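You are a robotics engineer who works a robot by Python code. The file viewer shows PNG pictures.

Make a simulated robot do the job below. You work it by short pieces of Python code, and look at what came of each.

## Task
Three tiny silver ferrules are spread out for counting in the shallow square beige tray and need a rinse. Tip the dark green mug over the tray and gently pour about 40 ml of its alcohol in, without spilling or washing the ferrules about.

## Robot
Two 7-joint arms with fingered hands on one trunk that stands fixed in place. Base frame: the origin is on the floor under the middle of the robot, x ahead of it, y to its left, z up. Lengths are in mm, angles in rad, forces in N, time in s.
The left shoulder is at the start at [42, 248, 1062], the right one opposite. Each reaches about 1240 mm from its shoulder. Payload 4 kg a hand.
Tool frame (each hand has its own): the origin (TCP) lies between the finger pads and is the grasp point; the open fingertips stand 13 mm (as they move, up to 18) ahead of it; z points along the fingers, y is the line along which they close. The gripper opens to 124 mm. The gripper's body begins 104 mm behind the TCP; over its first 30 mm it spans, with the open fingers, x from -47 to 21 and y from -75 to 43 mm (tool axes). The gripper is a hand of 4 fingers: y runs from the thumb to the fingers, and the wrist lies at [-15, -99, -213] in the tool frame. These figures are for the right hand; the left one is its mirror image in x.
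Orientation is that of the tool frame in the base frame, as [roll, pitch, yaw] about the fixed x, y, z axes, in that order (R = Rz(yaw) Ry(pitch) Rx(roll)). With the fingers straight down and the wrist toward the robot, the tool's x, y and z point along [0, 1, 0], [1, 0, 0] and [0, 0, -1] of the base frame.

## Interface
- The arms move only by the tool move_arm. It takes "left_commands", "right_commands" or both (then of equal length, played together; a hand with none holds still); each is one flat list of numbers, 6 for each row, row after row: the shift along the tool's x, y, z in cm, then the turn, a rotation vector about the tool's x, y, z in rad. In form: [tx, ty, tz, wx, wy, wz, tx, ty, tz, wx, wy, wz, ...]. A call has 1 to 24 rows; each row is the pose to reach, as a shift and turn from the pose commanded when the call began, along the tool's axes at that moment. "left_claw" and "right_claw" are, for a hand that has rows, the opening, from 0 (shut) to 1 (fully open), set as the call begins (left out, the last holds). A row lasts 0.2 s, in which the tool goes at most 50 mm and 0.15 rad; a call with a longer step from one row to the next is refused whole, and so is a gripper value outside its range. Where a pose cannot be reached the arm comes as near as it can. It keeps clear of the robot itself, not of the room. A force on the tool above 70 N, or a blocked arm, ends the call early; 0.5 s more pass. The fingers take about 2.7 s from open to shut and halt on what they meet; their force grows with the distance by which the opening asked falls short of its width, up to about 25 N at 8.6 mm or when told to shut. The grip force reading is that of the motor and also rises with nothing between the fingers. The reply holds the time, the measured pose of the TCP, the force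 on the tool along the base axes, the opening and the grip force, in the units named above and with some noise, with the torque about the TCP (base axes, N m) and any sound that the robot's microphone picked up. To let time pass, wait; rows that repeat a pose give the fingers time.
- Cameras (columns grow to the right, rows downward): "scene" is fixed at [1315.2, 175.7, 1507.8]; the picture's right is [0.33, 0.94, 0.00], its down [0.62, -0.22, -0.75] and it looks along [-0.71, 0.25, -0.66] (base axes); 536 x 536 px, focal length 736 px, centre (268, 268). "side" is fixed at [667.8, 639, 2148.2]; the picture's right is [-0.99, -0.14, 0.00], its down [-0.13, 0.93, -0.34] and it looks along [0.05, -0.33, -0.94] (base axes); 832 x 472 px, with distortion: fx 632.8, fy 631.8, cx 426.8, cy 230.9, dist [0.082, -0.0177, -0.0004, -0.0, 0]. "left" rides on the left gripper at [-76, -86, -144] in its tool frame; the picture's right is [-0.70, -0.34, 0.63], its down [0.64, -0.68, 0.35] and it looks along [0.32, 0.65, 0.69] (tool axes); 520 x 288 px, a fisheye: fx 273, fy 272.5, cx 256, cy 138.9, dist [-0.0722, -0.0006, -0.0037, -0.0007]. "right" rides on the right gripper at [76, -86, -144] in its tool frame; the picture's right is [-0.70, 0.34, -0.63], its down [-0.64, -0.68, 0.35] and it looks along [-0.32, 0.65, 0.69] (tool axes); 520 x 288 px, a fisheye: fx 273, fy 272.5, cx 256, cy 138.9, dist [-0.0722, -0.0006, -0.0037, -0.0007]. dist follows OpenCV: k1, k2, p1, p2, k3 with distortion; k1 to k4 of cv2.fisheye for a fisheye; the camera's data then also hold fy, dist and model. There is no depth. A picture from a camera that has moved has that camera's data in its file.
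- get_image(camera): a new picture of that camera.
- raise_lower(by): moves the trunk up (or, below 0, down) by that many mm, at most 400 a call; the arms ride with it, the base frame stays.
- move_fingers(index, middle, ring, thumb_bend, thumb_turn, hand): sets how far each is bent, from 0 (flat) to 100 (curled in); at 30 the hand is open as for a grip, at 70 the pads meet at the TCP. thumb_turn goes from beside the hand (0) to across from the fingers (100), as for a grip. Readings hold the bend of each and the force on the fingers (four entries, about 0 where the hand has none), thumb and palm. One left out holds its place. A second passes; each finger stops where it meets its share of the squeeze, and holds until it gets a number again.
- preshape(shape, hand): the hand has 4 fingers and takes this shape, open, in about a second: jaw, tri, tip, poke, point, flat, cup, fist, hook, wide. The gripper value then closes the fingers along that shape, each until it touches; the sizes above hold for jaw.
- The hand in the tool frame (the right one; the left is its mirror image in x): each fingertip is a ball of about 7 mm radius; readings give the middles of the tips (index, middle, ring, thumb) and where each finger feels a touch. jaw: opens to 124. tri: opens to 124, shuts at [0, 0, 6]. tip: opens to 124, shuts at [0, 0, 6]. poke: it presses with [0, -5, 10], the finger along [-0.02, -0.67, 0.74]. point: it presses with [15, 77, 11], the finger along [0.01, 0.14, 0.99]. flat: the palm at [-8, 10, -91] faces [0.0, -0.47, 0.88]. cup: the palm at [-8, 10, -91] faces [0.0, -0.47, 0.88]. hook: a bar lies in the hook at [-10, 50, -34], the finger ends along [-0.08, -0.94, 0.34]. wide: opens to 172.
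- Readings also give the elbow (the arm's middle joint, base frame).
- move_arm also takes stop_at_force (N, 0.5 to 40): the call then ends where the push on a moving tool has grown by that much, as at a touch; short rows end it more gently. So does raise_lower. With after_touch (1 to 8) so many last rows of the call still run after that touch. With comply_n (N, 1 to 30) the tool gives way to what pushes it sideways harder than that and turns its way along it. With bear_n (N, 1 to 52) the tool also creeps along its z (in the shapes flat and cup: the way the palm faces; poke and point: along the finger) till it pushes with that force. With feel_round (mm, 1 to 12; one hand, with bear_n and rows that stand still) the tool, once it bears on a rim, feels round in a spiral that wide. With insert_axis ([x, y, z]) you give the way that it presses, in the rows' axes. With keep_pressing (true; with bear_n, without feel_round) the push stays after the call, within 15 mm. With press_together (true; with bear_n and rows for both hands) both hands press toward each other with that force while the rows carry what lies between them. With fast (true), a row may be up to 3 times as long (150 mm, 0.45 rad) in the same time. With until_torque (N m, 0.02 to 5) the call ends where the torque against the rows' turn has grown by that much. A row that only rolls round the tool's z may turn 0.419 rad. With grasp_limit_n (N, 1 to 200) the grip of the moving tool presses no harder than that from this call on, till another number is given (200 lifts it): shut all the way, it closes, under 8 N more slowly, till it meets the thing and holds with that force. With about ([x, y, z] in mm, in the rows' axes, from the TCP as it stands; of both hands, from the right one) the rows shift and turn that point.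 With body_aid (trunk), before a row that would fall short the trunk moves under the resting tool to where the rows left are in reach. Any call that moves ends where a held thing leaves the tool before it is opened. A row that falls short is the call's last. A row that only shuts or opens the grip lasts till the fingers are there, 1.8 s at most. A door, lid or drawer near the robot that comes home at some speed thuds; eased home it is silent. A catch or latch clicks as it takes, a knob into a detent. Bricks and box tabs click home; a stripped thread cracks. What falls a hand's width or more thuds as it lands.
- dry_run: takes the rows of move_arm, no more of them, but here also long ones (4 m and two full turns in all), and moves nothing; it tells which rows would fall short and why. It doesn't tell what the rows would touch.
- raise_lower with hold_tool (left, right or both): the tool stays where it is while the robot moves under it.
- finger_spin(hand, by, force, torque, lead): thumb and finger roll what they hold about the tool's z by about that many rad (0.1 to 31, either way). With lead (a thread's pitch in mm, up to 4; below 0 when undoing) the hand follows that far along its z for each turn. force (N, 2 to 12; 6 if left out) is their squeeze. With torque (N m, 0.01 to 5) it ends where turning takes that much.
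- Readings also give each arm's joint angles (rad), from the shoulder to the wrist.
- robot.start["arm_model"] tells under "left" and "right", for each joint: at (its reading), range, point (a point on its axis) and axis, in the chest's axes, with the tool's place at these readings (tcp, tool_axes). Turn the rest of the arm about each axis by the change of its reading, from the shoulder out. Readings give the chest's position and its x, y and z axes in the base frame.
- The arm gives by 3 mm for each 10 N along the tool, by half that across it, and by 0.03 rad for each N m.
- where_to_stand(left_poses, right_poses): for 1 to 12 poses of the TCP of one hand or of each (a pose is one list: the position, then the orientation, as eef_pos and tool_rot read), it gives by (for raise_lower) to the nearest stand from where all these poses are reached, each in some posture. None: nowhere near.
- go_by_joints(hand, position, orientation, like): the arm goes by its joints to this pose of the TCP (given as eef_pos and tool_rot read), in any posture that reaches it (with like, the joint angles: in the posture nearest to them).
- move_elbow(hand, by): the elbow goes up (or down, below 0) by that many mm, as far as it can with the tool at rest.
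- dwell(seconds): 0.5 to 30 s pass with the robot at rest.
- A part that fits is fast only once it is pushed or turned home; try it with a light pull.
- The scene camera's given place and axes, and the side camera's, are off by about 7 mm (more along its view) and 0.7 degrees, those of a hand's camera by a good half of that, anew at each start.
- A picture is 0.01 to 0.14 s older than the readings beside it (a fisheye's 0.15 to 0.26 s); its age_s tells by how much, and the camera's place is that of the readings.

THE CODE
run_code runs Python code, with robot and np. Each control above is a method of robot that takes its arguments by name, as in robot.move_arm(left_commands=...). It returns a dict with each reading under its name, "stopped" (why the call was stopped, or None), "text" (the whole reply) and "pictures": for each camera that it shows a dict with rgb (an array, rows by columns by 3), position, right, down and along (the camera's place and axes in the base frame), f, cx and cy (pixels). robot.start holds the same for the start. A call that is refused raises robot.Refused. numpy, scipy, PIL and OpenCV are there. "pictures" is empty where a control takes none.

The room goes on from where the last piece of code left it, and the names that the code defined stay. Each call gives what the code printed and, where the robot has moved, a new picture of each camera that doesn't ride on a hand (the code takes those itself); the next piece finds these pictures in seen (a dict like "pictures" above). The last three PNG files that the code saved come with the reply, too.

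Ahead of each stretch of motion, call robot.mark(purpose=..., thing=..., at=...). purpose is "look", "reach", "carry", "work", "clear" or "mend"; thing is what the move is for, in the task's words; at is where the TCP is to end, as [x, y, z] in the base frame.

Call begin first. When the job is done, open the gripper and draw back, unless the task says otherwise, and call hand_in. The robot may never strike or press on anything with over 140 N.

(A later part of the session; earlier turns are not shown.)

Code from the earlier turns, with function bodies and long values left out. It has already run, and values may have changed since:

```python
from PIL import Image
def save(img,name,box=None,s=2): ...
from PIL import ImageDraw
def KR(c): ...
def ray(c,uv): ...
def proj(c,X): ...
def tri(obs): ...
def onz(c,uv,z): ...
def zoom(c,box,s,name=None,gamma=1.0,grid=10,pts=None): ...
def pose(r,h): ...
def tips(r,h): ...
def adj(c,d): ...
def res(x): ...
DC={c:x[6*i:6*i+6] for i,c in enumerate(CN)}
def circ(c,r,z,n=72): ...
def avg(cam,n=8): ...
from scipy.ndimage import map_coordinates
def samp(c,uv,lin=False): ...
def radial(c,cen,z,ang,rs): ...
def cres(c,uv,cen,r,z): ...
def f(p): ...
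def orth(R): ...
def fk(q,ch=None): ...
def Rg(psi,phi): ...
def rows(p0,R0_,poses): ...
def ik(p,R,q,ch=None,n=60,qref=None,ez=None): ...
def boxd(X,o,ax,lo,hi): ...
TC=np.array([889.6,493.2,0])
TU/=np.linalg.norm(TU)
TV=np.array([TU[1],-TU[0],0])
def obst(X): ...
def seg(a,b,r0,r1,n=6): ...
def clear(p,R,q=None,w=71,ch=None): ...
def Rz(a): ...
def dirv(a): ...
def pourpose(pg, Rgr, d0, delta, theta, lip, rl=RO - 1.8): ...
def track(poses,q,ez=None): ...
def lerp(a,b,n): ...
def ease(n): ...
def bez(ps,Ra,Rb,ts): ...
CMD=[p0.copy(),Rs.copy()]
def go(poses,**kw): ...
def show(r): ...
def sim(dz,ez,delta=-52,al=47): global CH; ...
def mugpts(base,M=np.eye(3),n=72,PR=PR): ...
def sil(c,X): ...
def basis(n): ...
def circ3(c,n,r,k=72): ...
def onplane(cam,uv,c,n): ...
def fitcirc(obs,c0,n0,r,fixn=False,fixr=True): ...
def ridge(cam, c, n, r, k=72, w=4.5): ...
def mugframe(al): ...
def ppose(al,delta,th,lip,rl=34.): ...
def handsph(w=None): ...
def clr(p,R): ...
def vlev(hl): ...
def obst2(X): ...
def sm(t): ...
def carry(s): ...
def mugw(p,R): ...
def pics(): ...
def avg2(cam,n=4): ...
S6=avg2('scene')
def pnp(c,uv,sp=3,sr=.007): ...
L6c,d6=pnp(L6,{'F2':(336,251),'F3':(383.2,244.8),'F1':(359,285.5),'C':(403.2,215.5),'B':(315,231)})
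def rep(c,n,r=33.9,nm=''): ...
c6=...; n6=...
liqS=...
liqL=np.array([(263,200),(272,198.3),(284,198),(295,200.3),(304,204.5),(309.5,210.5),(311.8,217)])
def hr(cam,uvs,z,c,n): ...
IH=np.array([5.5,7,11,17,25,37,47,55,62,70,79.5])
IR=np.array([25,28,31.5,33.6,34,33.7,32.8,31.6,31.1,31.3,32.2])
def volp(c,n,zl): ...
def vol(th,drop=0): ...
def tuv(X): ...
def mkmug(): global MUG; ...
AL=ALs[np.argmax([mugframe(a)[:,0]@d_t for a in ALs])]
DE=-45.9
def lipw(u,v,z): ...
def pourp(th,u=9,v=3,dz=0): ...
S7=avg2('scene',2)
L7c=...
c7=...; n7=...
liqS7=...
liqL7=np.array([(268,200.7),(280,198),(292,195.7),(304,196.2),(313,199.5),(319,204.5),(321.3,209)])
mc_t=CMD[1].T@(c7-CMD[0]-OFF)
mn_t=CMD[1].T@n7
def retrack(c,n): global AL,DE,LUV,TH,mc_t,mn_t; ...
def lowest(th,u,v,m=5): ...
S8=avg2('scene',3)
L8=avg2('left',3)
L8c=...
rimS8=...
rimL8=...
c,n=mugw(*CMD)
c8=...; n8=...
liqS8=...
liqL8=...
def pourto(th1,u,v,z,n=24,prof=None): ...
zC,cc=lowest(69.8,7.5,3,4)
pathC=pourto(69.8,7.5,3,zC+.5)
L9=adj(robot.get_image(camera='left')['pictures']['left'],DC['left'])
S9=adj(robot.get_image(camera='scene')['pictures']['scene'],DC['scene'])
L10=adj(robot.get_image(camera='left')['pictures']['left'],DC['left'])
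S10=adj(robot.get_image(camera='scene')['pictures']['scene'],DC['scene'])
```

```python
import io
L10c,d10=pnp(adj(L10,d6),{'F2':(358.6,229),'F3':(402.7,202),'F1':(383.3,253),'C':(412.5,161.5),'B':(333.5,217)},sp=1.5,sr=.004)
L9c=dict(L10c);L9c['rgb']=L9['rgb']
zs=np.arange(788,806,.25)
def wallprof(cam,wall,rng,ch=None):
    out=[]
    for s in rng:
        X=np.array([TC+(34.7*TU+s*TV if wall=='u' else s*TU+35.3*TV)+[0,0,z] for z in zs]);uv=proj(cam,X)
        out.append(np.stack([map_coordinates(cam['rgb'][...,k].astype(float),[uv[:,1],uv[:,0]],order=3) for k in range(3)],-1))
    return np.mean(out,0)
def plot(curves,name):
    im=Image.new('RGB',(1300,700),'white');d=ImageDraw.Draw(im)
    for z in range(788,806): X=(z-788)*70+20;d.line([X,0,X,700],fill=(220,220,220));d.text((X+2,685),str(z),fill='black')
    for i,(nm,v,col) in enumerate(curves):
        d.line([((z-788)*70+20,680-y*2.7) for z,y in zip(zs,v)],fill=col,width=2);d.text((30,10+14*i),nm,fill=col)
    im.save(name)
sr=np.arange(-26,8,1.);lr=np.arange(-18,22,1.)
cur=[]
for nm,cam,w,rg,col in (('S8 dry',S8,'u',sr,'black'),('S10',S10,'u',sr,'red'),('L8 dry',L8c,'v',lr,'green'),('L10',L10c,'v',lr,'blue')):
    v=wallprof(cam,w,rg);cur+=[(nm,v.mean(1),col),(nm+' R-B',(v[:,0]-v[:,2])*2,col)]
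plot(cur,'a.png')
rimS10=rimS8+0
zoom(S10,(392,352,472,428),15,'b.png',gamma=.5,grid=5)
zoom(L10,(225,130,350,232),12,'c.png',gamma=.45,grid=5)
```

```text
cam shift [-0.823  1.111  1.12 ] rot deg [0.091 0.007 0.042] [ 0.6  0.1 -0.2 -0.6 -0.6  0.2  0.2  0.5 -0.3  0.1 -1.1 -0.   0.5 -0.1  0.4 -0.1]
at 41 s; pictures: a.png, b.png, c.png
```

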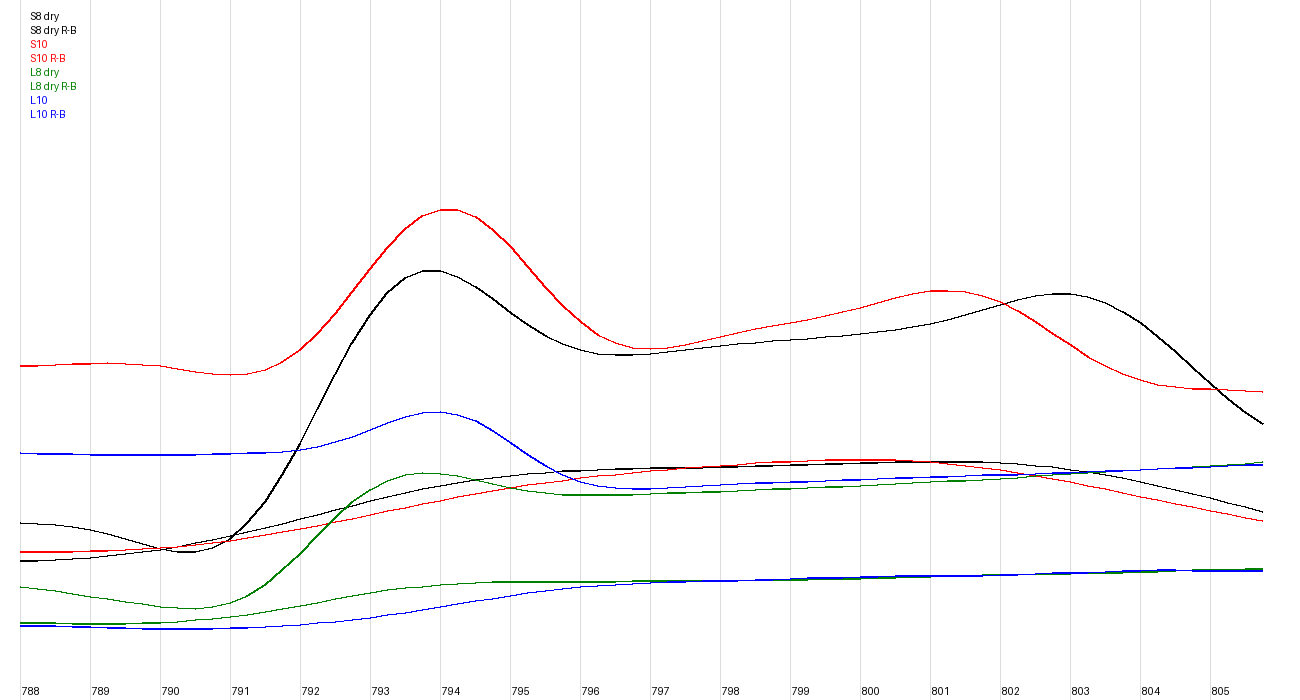

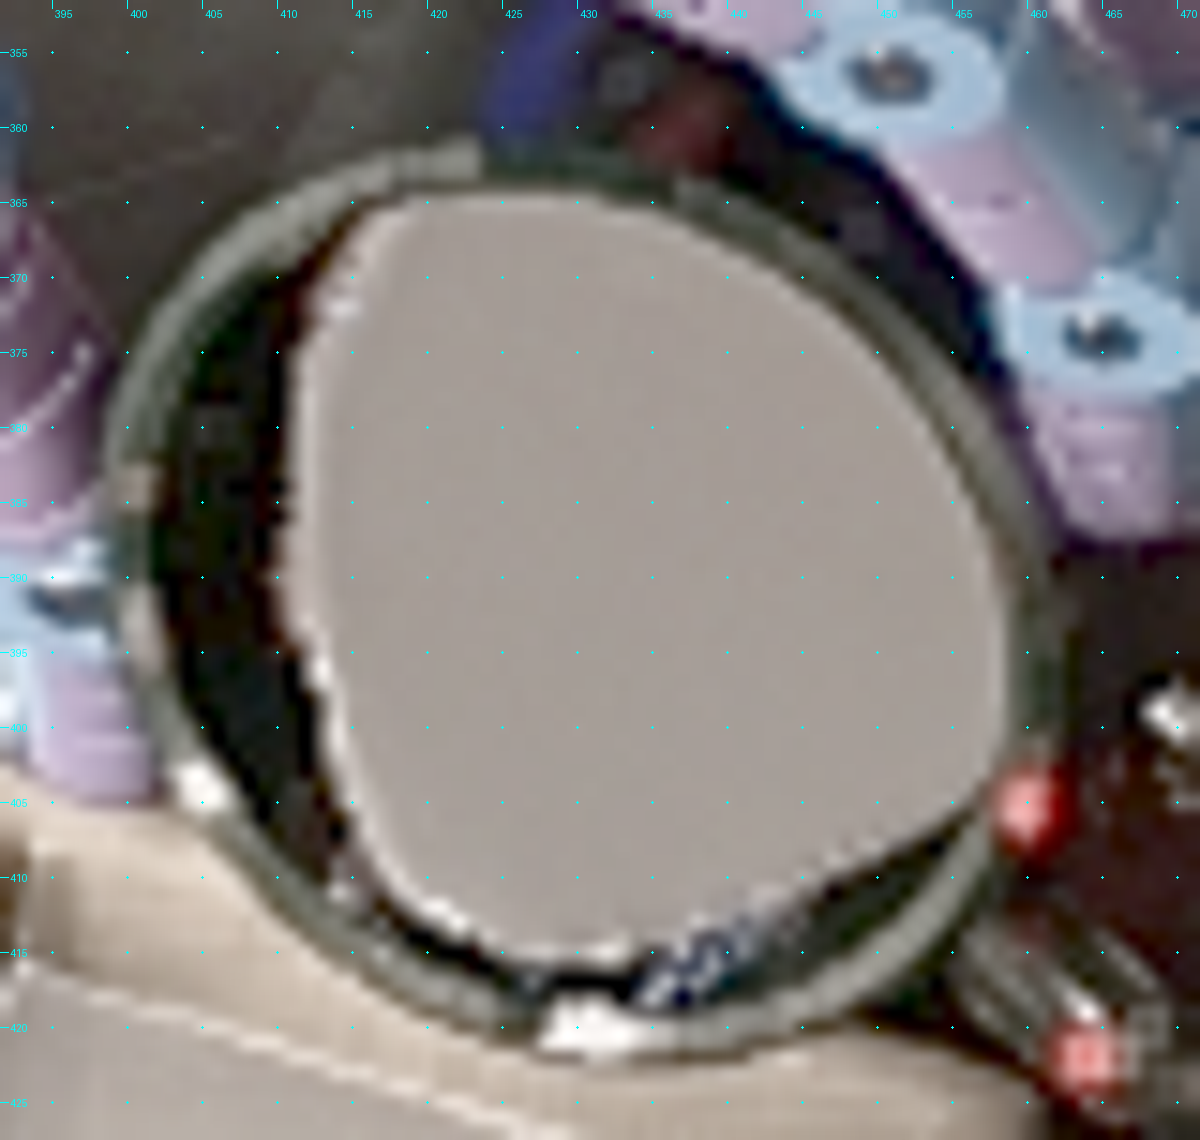

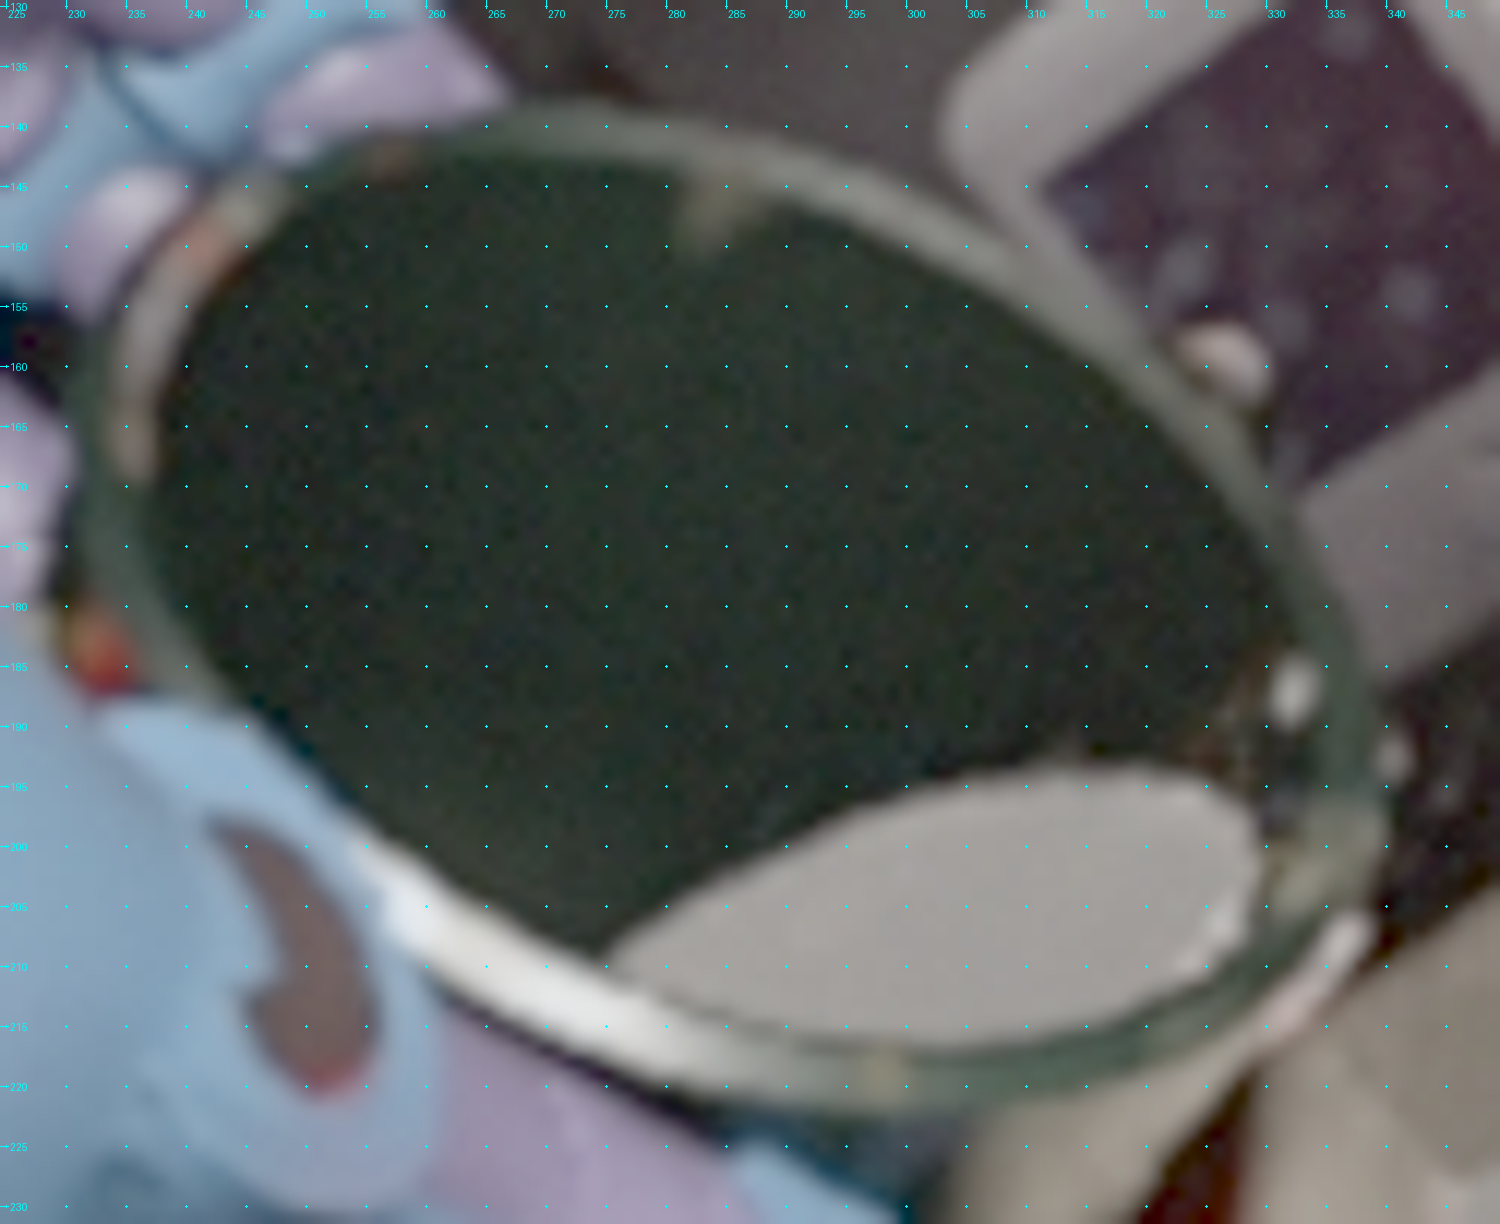

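```python
rimS10=np.array([(428,362.7),(420,362.6),(413,364.7),(406.5,369.3),(401.8,376.5),(399.9,384),(400.5,392),(403,400.5),(407.5,408),(414,414),(422,418.3),(432,420.3),(440,420),(448,417.3),(454.5,411.8),(459,404.5),(460.7,396),(460.2,389),(457.7,381.5),(453,375),(446.5,369),(439,364.8)])
rimL10=np.array([(262,140.8),(273,140.2),(283,141.6),(293,144.5),(303,149.3),(313,155.3),(323,163.8),(330.5,173.5),(335.3,184),(337,195),(335.3,204.5),(330,212),(323,216.5),(314,218.8),(305,219.5),(295,219),(285,216.7),(275,213),(264,207),(255,200),(244.5,190.5),(237.3,180),(234.2,168),(235.8,157.5),(241.8,149),(251,143.3)])
c,n=mugw(*CMD);rep(c,n,nm='model')
for nm,obs in (('L',[(L10c,rimL10,0)]),('SL',[(S10,rimS10,0),(L10c,rimL10,0)])):
    c10,n10,rr,sd=fitcirc(obs,c,n,33.85);rep(c10,n10,nm=nm);print(rr,sd)
liqS10=np.array([(410.8,380),(410.5,390),(412.6,400),(415.8,408.5),(421,413.3),(429,415.8),(436,414.7),(445,410.7),(452,407.3),(457,404),(412,372),(415,366.5)])
liqL10=np.array([(276,207.5),(285,202),(295,197),(305,193.9),(315,193),(324,194),(328.5,198),(329.5,202),(327.5,208),(323,212)])
for z in (840,841,842,843):
    print(z,volp(c10,n10,z))
    for cam,uvs in((S10,liqS10),(L10c,liqL10)): print('  ',[tuple(v) for v in hr(cam,uvs,z,c10,n10).round(1).tolist()])
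def tipz(cS,lS,cL,lL,c,n,zz):
    # plane height at which the outline has the wall's radius, points above h=35 only
    out=[]
    for cam,l in ((cS,lS),(cL,lL)):
        e=[]
        for z in zz:
            a=hr(cam,l,z,c,n);a=a[a[:,0]>35];e.append(np.mean(a[:,1]-np.interp(a[:,0],IH,IR)))
        out.append(np.interp(0,e[::-1],zz[::-1]))
    return [(round(z,1),round(volp(c,n,z),1)) for z in out]
zz=np.arange(836,850,.5)
print(tipz(S6,liqS,L6c,liqL,c6,n6,zz),tipz(S7,liqS7,L7c,liqL7,c7,n7,zz),tipz(S8,liqS8,L8c,liqL8,c8,n8,zz),tipz(S10,liqS10,L10c,liqL10,c10,n10,zz),sep='\n')
retrack(c10,n10);print(mc_t,mn_t,clr(*CMD))
```

```text
model c [878.  509.  869.9] tilt 69.8 dir -46.6 lip uvz [  7.5   3.  838.1]
L c [877.  509.9 870.3] tilt 68.4 dir -49.1 lip uvz [  8.1   2.5 838.8]
33.85 0.3738181339503673
SL c [876.7 509.4 870.8] tilt 68.1 dir -48.8 lip uvz [  7.9   1.9 839.3]
33.85 0.6449176709838649
840 43.62488382832126
   [(37.4, 34.9), (50.6, 33.5), (62.2, 32.0), (71.1, 31.7), (74.4, 31.3), (73.4, 31.2), (68.5, 31.2), (59.0, 31.3), (51.2, 32.5), (44.5, 33.5), (26.1, 36.0), (17.0, 35.1)]
   [(6.7, 43.5), (18.1, 43.9), (30.8, 42.7), (43.7, 39.2), (56.2, 34.7), (66.8, 32.0), (72.5, 31.0), (74.5, 31.2), (74.2, 31.4), (71.1, 30.5)]
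841 47.47205020281755
   [(38.6, 34.4), (51.7, 33.0), (63.3, 31.3), (72.2, 31.0), (75.5, 30.6), (74.5, 30.6), (69.6, 30.6), (60.1, 30.9), (52.3, 32.2), (45.6, 33.2), (27.2, 35.7), (18.2, 34.7)]
   [(9.2, 41.0), (20.4, 41.4), (33.0, 40.2), (45.7, 37.0), (58.0, 32.9), (68.5, 30.7), (74.1, 30.2), (76.1, 30.7), (75.7, 31.3), (72.7, 30.5)]
842 51.50035693878928
   [(39.7, 33.9), (52.9, 32.4), (64.5, 30.7), (73.4, 30.4), (76.6, 30.0), (75.6, 30.1), (70.7, 30.1), (61.3, 30.5), (53.5, 31.9), (46.8, 33.0), (28.4, 35.3), (19.4, 34.4)]
   [(11.8, 38.5), (22.8, 38.9), (35.2, 37.8), (47.6, 34.7), (59.8, 31.1), (70.1, 29.4), (75.7, 29.6), (77.6, 30.4), (77.3, 31.3), (74.3, 30.7)]
843 55.67156964472425
   [(40.9, 33.5), (54.0, 31.9), (65.6, 30.1), (74.5, 29.7), (77.7, 29.3), (76.7, 29.5), (71.9, 29.6), (62.4, 30.1), (54.6, 31.6), (48.0, 32.8), (29.6, 34.9), (20.6, 34.1)]
   [(14.3, 35.9), (25.2, 36.4), (37.3, 35.4), (49.6, 32.6), (61.6, 29.3), (71.8, 28.3), (77.3, 29.0), (79.1, 30.2), (78.8, 31.5), (75.9, 30.9)]
[(np.float64(836.0), np.float64(35.1)), (np.float64(845.8), np.float64(69.9))]
[(np.float64(839.2), np.float64(62.2)), (np.float64(840.1), np.float64(65.9))]
[(np.float64(843.5), np.float64(62.8)), (np.float64(844.0), np.float64(65.1))]
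[(np.float64(840.7), np.float64(46.4)), (np.float64(841.1), np.float64(48.0))]
AL 44.93999999999957 DE -48.75353411033068 TH 68.13341386849228 [  7.819   1.906 839.229] chk [-0. -0.  0.] 0.01
[-19.208   7.545 -10.076] [-0.883  0.076 -0.463] {'hlamp': 30, 'hbench': 39, 'hplat': 27, 'htray': 4, 'hwhite': 36, 'mbench': 38, 'mplat': 26, 'mtray': 11, 'mwhite': 38}
at 41 s; pictures: none, as the robot has not moved
```

```python
zD,cc=lowest(74.6,4,3,4);print(zD,cc)
pathD=pourto(74.6,4,3,zD+.5,prof=np.r_[1.3,1.5,1.3,np.ones(21)])
print([min(clr(*p).values()) for p in pathD[::4]])
robot.mark(purpose='work',thing='dark green mug',at=[float(v) for v in pathD[-1][0].round()])
r=go(pathD)
L11=adj(robot.get_image(camera='left')['pictures']['left'],DC['left']);S11=adj(robot.get_image(camera='scene')['pictures']['scene'],DC['scene'])
zoom(S11,(360,345,490,500),8,'a.png',gamma=.6)
zoom(L11,(215,125,450,288),7,'b.png',gamma=.5,pts=rimL10)
```

```text
835.5 {'hlamp': 34, 'hbench': 38, 'hplat': 26, 'htray': 4, 'hwhite': 37, 'mbench': 42, 'mplat': 29, 'mtray': 11, 'mwhite': 41}
[4, 4, 4, 4, 4, 4]
t 45.7 stopped None pos [865.7 517.2 859.6] err [-0.5 -0.8  2.9] [-0.24 -0.36  0.09]
  left_tool_rot [2.361, -0.122, 2.578]
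  left_ft_force [0.0, -0.5, -3.3]
  left_torque [-0.07, -0.02, 0.02]
  left_width 80.0
  left_gripper_force 25.1
  left_shape jaw
  left_bend [46.0, 47.0, 49.0, 43.0, 99.0]
  left_finger forces [13.3, 6.4, 1.9, 0.0, 22.4, 0.0]
  left_fingertips [[-8.3, 42.5, 5.7], [8.9, 43.8, 5.2], [25.5, 39.9, 1.3], [-0.6, -47.7, 6.3]]
  left_touch [[-8.0, 38.4, 5.7], [8.1, 39.1, 5.5], [24.1, 35.0, 3.0], [-4.2, -29.0, -15.4]]
  left_joint angles [0.475, 0.286, -0.197, 1.408, -0.969, -1.225, 1.124]
  left_elbow [266.8, 388.4, 860.9]
  trunk travel left (down, up) [-445.0, 33.0]
  chest position [-22.8, 2.1, 1288.9]
  chest axes [[1.0, 0.0, -0.0088], [0.0, 1.0, -0.001], [0.0088, 0.001, 1.0]]
at 47 s; pictures: scene, side, a.png, b.png
```

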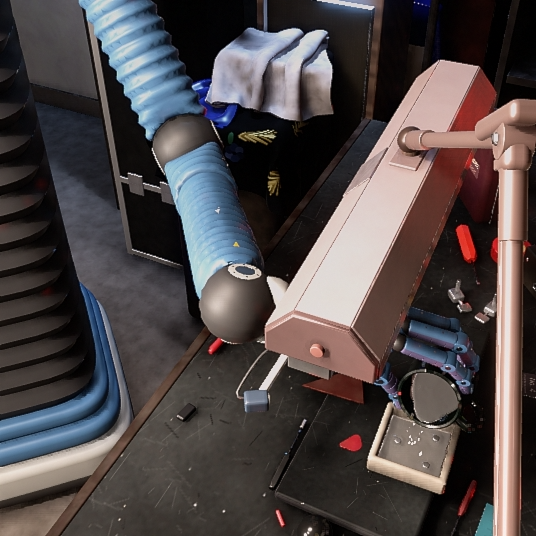

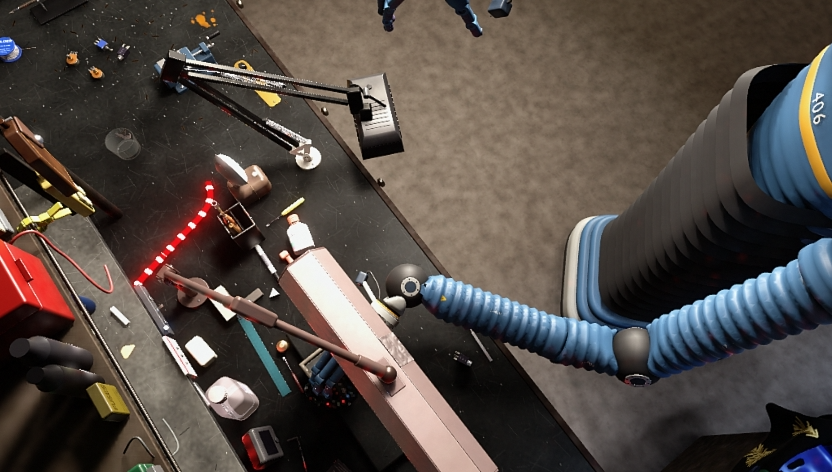

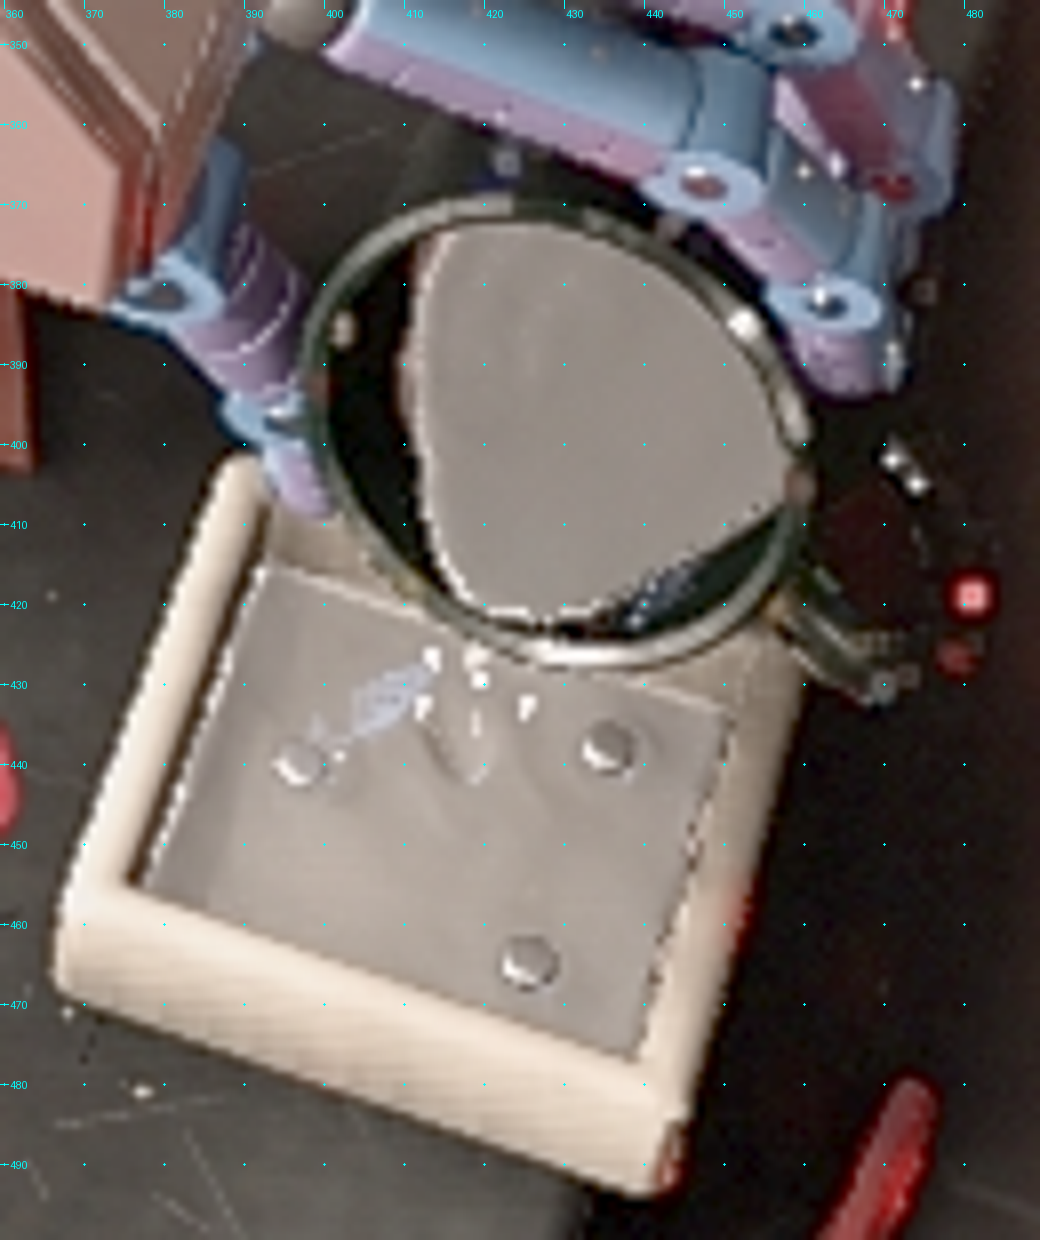

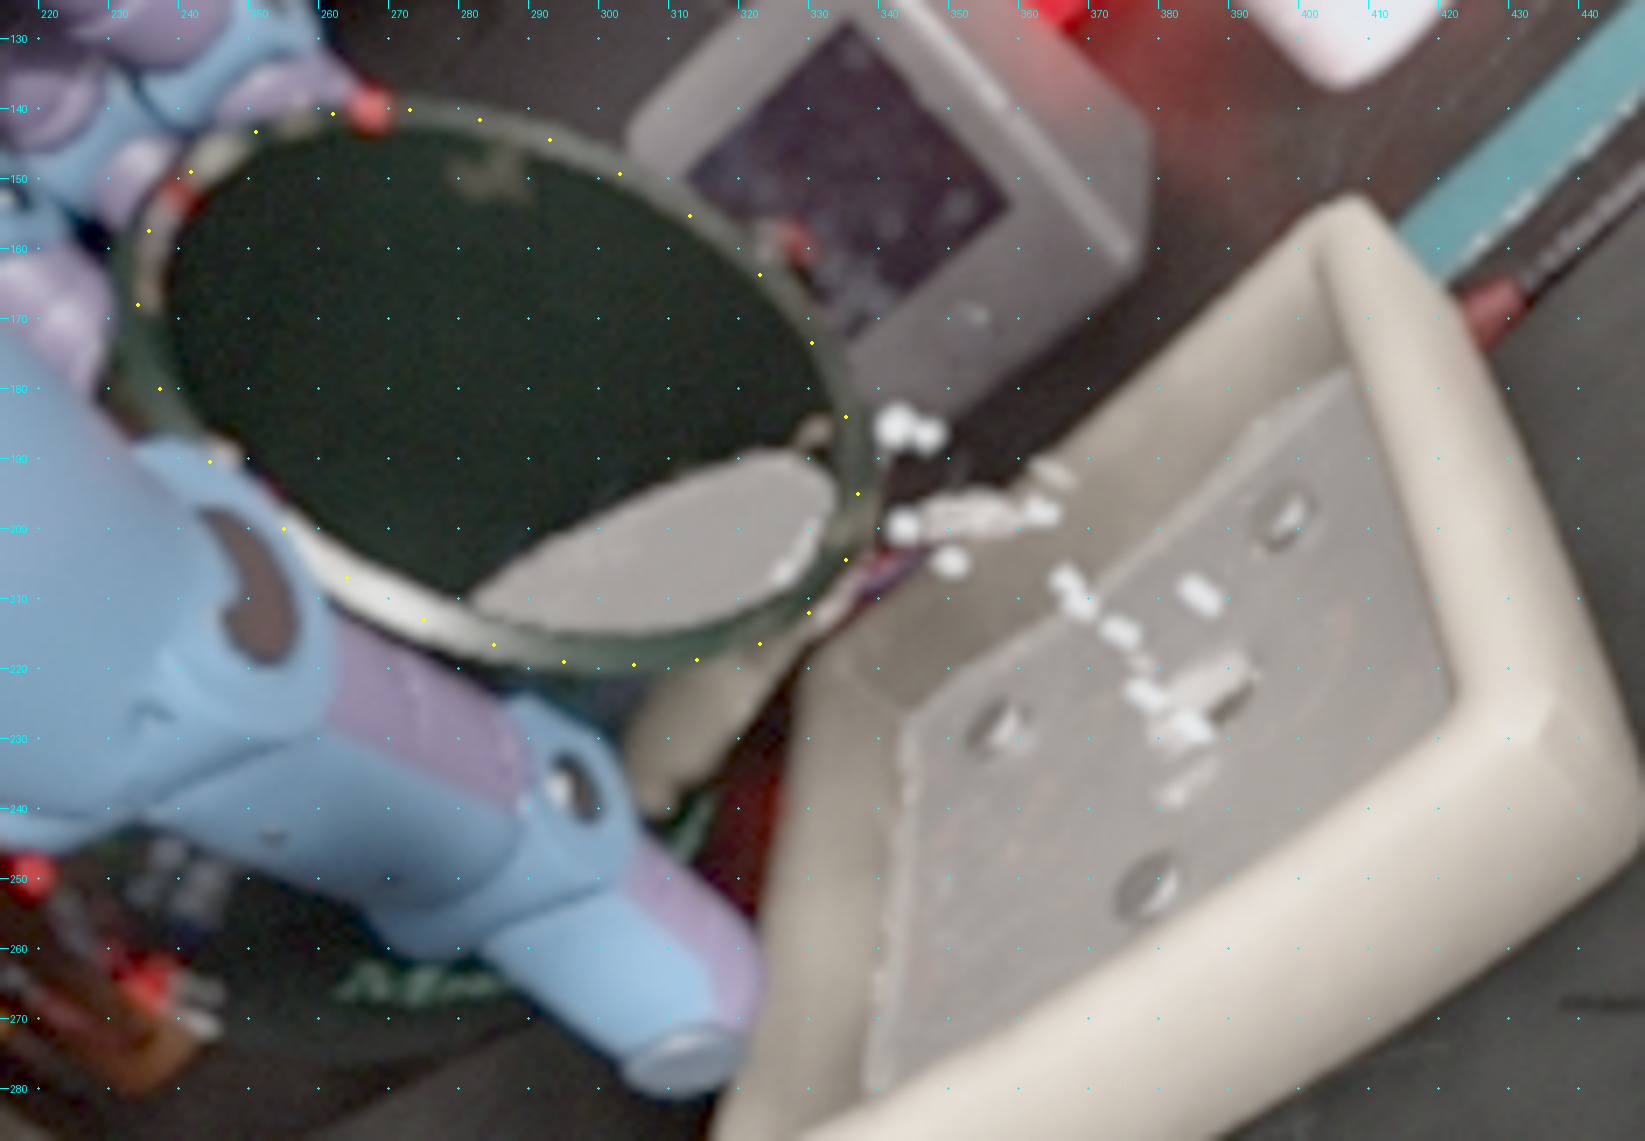

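```python
L12=adj(robot.get_image(camera='left')['pictures']['left'],DC['left']);S12=adj(robot.get_image(camera='scene')['pictures']['scene'],DC['scene'])
zoom(S12,(360,360,475,500),10,'a.png',gamma=.55,grid=5)
zoom(L12,(225,130,350,232),12,'b.png',gamma=.45,grid=5)
zoom(L12,(320,145,450,288),9,'c.png',gamma=.8,grid=5)
```

```text
at 50 s; pictures: a.png, b.png, c.png
```

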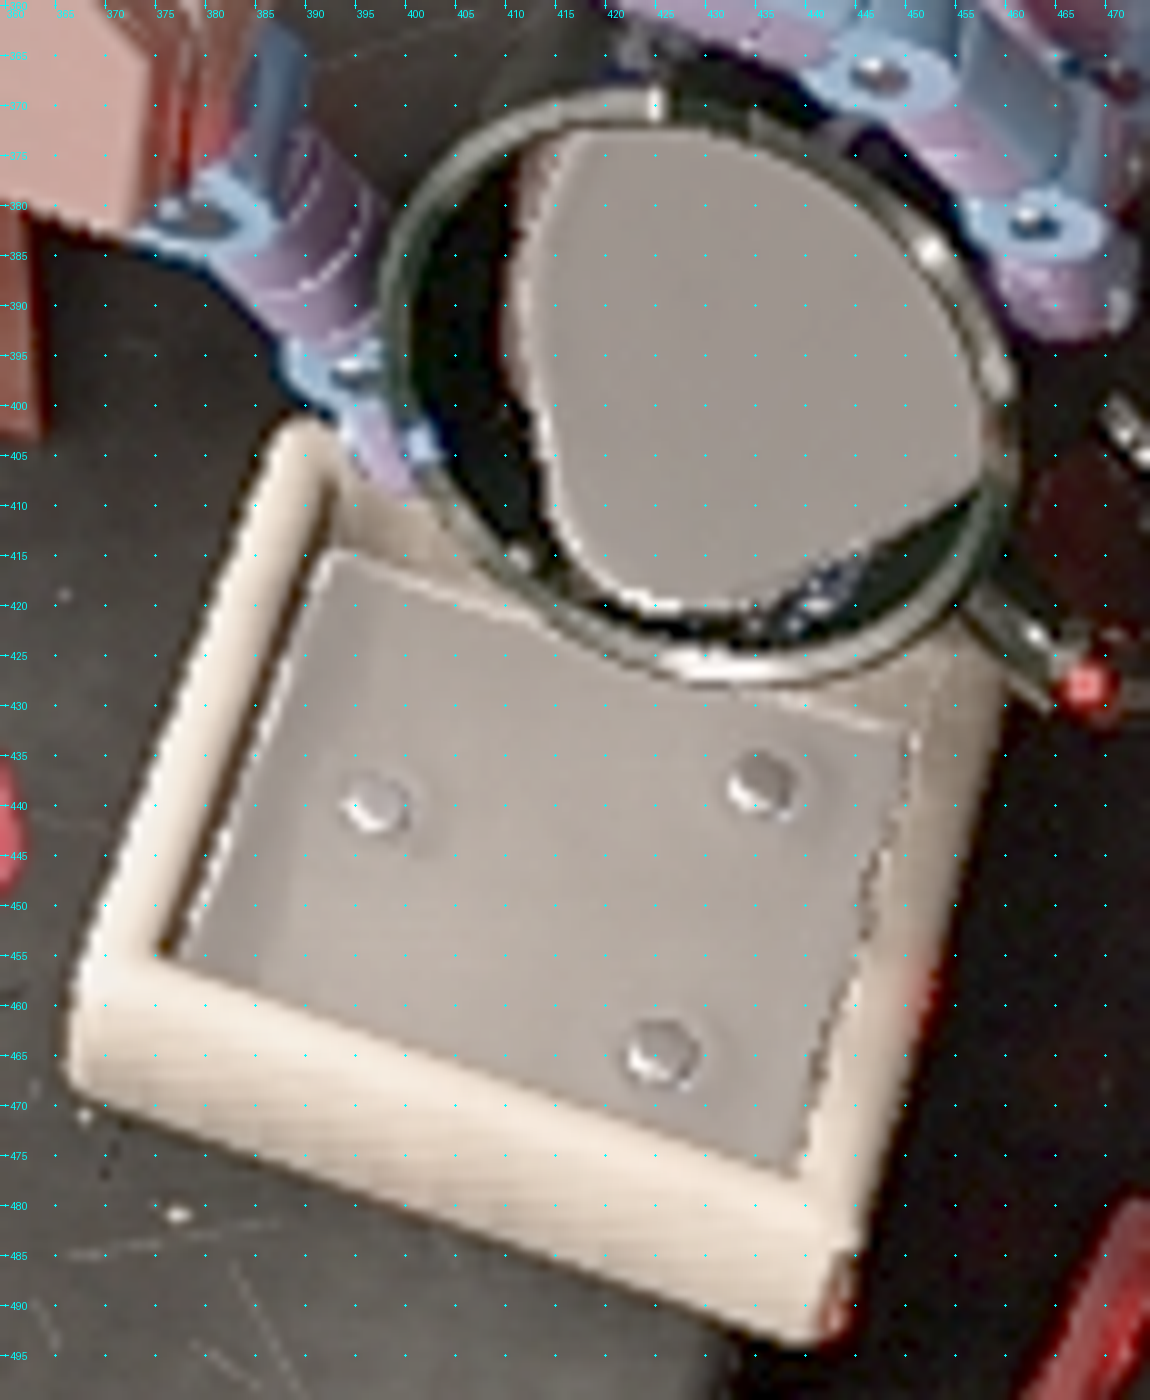

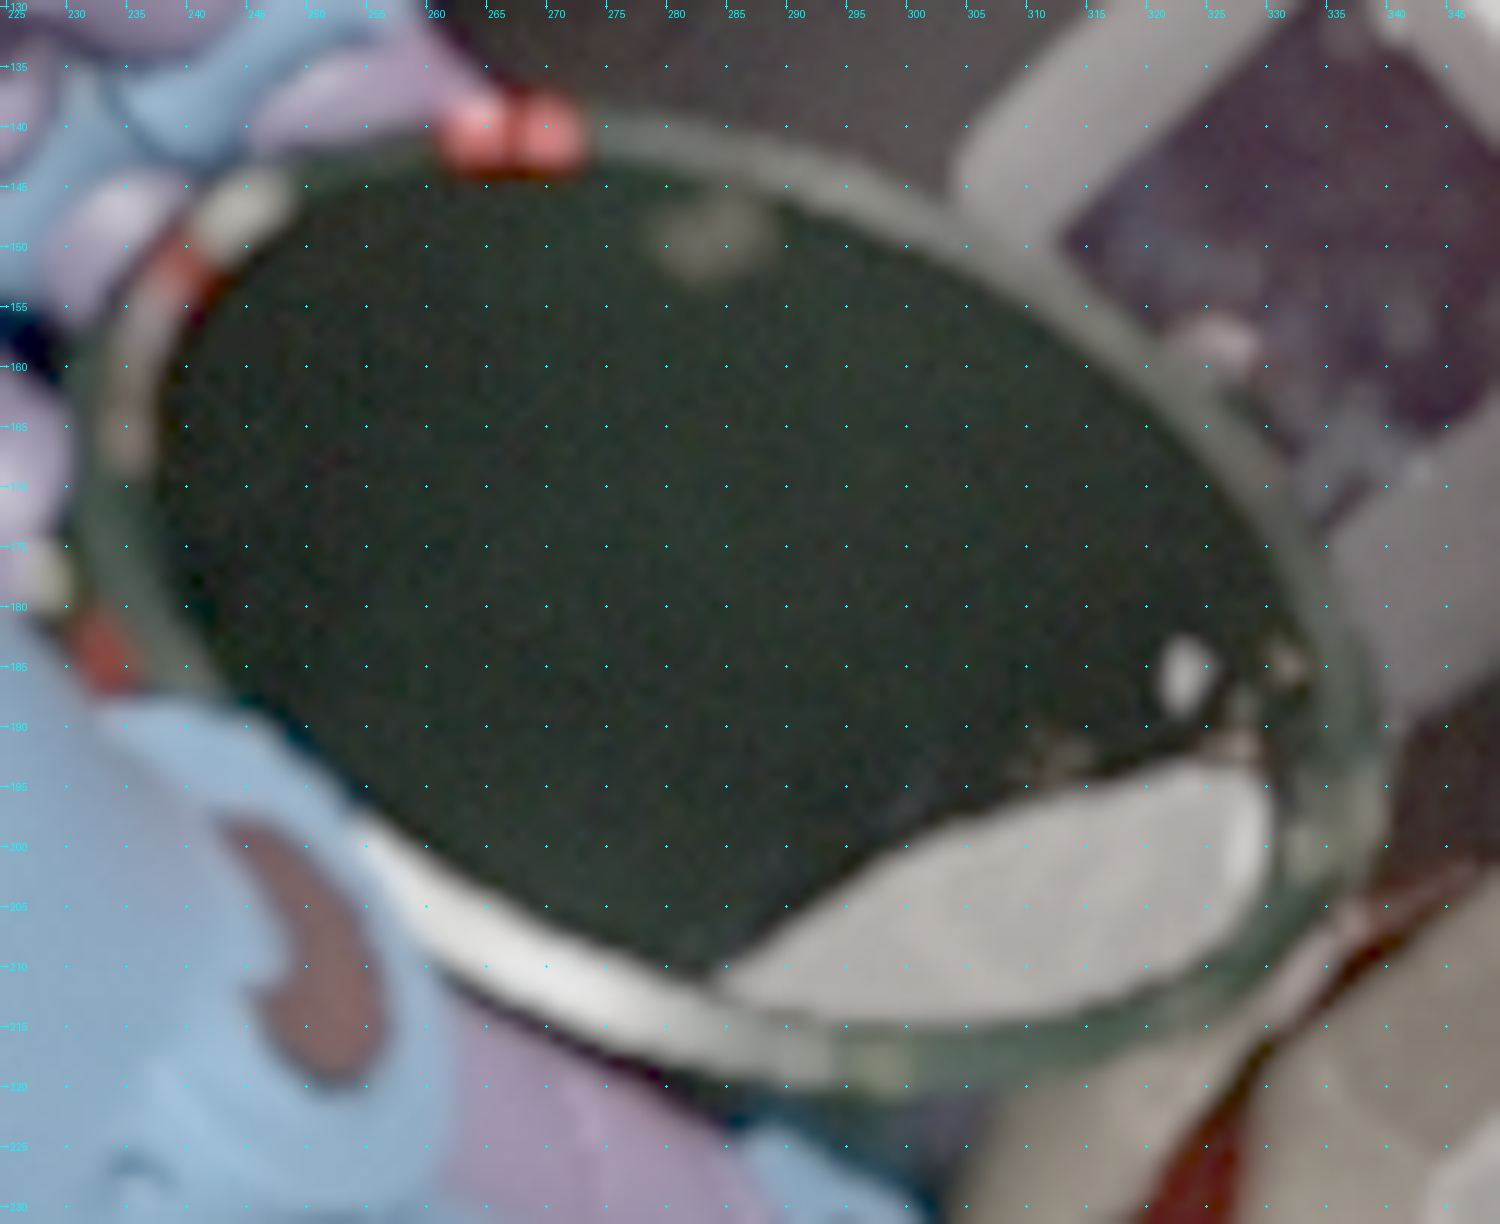

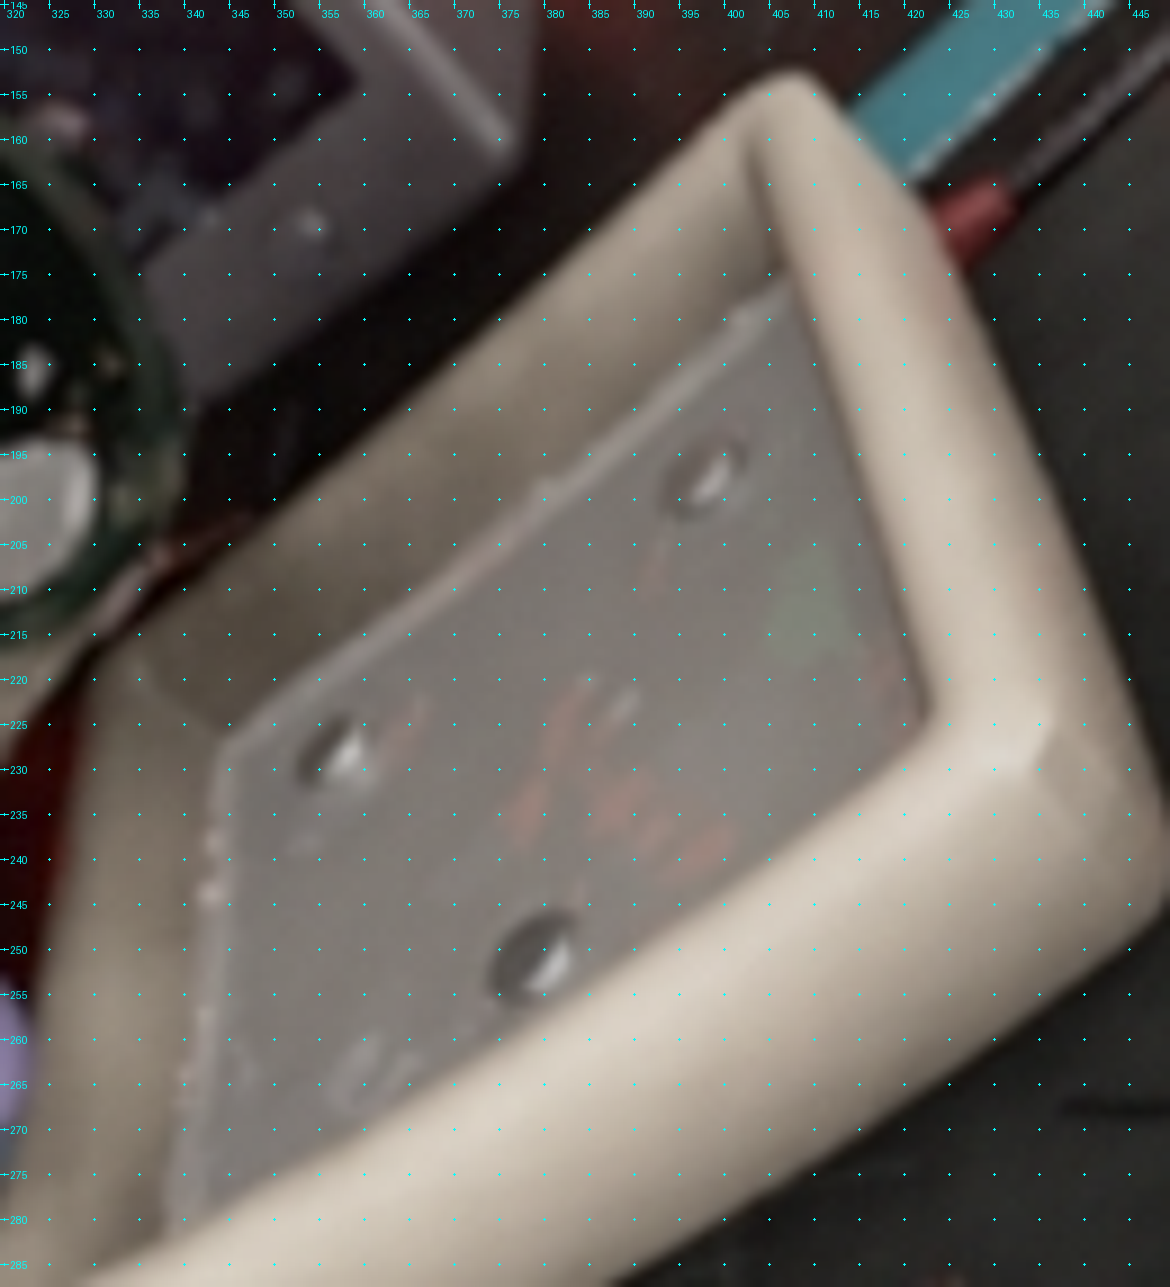

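```python
L12c,d12=pnp(adj(L12,d6),{'F2':(356.5,227.5),'F3':(397.6,197.2),'F1':(378.8,250.5),'C':(406.5,156),'B':(333,217.5)},sp=1.5,sr=.004)
rimS12=np.array([(427,370),(419,370),(412,372),(405.5,376.3),(400.7,383),(398.8,391),(399.5,398.5),(402,405.5),(406.5,413),(413,419.3),(421,424),(431,426.3),(439,426.2),(447,423.8),(453.5,419),(458,412),(459.7,404),(459.2,397),(456.8,390),(452.5,384),(446,377.5),(438,372.7)])
rimL12=np.array([(262,141.2),(273,140.5),(283,141.8),(293,144.6),(303,149),(313,155),(323,163.3),(330.5,172.8),(335.3,183.5),(337,194),(335.3,203.5),(330,211),(323,215.3),(314,217.2),(305,217.8),(295,217.5),(285,215.7),(275,212.5),(264,206.8),(255,200),(244.5,190.5),(237,180),(234,168),(235.5,157.5),(241.5,149.3),(251,143.6)])
c,n=mugw(*CMD);rep(c,n,nm='model')
for nm,obs in (('L',[(L12c,rimL12,0)]),('SL',[(S12,rimS12,0),(L12c,rimL12,0)])):
    c12,n12,rr,sd=fitcirc(obs,c,n,33.85);rep(c12,n12,nm=nm);print(rr,sd)
liqS12=np.array([(410.3,385),(410.5,395),(412.6,405),(415.5,414),(420,419.3),(427,421),(435,420.3),(442,416.5),(450,412),(456,408.5),(411.5,377)])
liqL12=np.array([(285,209.8),(294,203),(304,198),(315,195),(324,192.8),(329.3,194),(330.7,200),(329,206),(324,210.7)])
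print(tipz(S12,liqS12,L12c,liqL12,c12,n12,zz))
for z in (836,837,838):
    print(z,volp(c12,n12,z))
    for cam,uvs in((S12,liqS12),(L12c,liqL12)): print('  ',[tuple(v) for v in hr(cam,uvs,z,c12,n12).round(1).tolist()])
cur=[];sr=np.arange(-29,-16,1.)
for nm,cam,w,rg,col in (('S8 dry',S8,'u',sr,'black'),('S10',S10,'u',sr,'red'),('S12',S12,'u',sr,'orange'),('L8 dry',L8c,'v',lr,'green'),('L10',L10c,'v',lr,'blue'),('L12',L12c,'v',lr,'purple')):
    v=wallprof(cam,w,rg);cur+=[(nm,v.mean(1),col),(nm+' R-B',(v[:,0]-v[:,2])*2,col)]
plot(cur,'a.png')
```

```text
cam shift [-1.197  0.537  0.742] rot deg [-0.004  0.009  0.121] [ 0.8  0.9  0.2 -0.7 -0.7 -0.2 -0.5 -0.1 -0.8  0.5 -0.9  0.3  0.2  0.4  0.3 -0. ]
model c [882.7 504.9 868.8] tilt 74.6 dir -48.8 lip uvz [  4.    3.  836.1]
L c [883.1 505.5 867.6] tilt 73.2 dir -48.9 lip uvz [  3.4   3.6 835.1]
33.85 0.4182967134273686
SL c [882.8 505.3 867.9] tilt 72.8 dir -48.7 lip uvz [  3.2   3.3 835.5]
33.85 0.6552490121795607
[(np.float64(838.0), np.float64(36.4)), (np.float64(838.3), np.float64(37.5))]
836 29.33543858358421
   [(35.5, 37.0), (48.7, 35.1), (60.6, 33.1), (70.5, 32.5), (74.8, 32.2), (73.3, 31.7), (68.3, 31.9), (59.8, 31.7), (49.9, 32.7), (42.3, 34.1), (23.9, 38.1)]
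   [(5.9, 47.1), (19.2, 47.3), (34.9, 43.2), (51.6, 37.1), (63.6, 34.5), (70.8, 32.8), (74.3, 31.8), (74.2, 32.0), (70.1, 30.9)]
837 32.68065814422807
   [(36.6, 36.5), (49.8, 34.4), (61.7, 32.4), (71.6, 31.8), (75.8, 31.4), (74.3, 31.0), (69.3, 31.3), (60.9, 31.2), (51.0, 32.2), (43.4, 33.8), (25.1, 37.6)]
   [(8.9, 44.1), (21.9, 44.4), (37.4, 40.6), (53.8, 34.9), (65.6, 32.7), (72.7, 31.5), (76.1, 31.3), (76.0, 31.9), (72.0, 30.9)]
838 36.25081336234743
   [(37.7, 35.9), (50.9, 33.8), (62.7, 31.7), (72.6, 31.0), (76.9, 30.7), (75.4, 30.3), (70.4, 30.7), (62.0, 30.7), (52.1, 31.8), (44.5, 33.4), (26.2, 37.2)]
   [(11.8, 41.2), (24.7, 41.5), (39.9, 37.9), (56.0, 32.8), (67.6, 31.1), (74.5, 30.5), (77.9, 30.9), (77.8, 31.9), (73.9, 31.1)]
at 50 s; pictures: a.png
```

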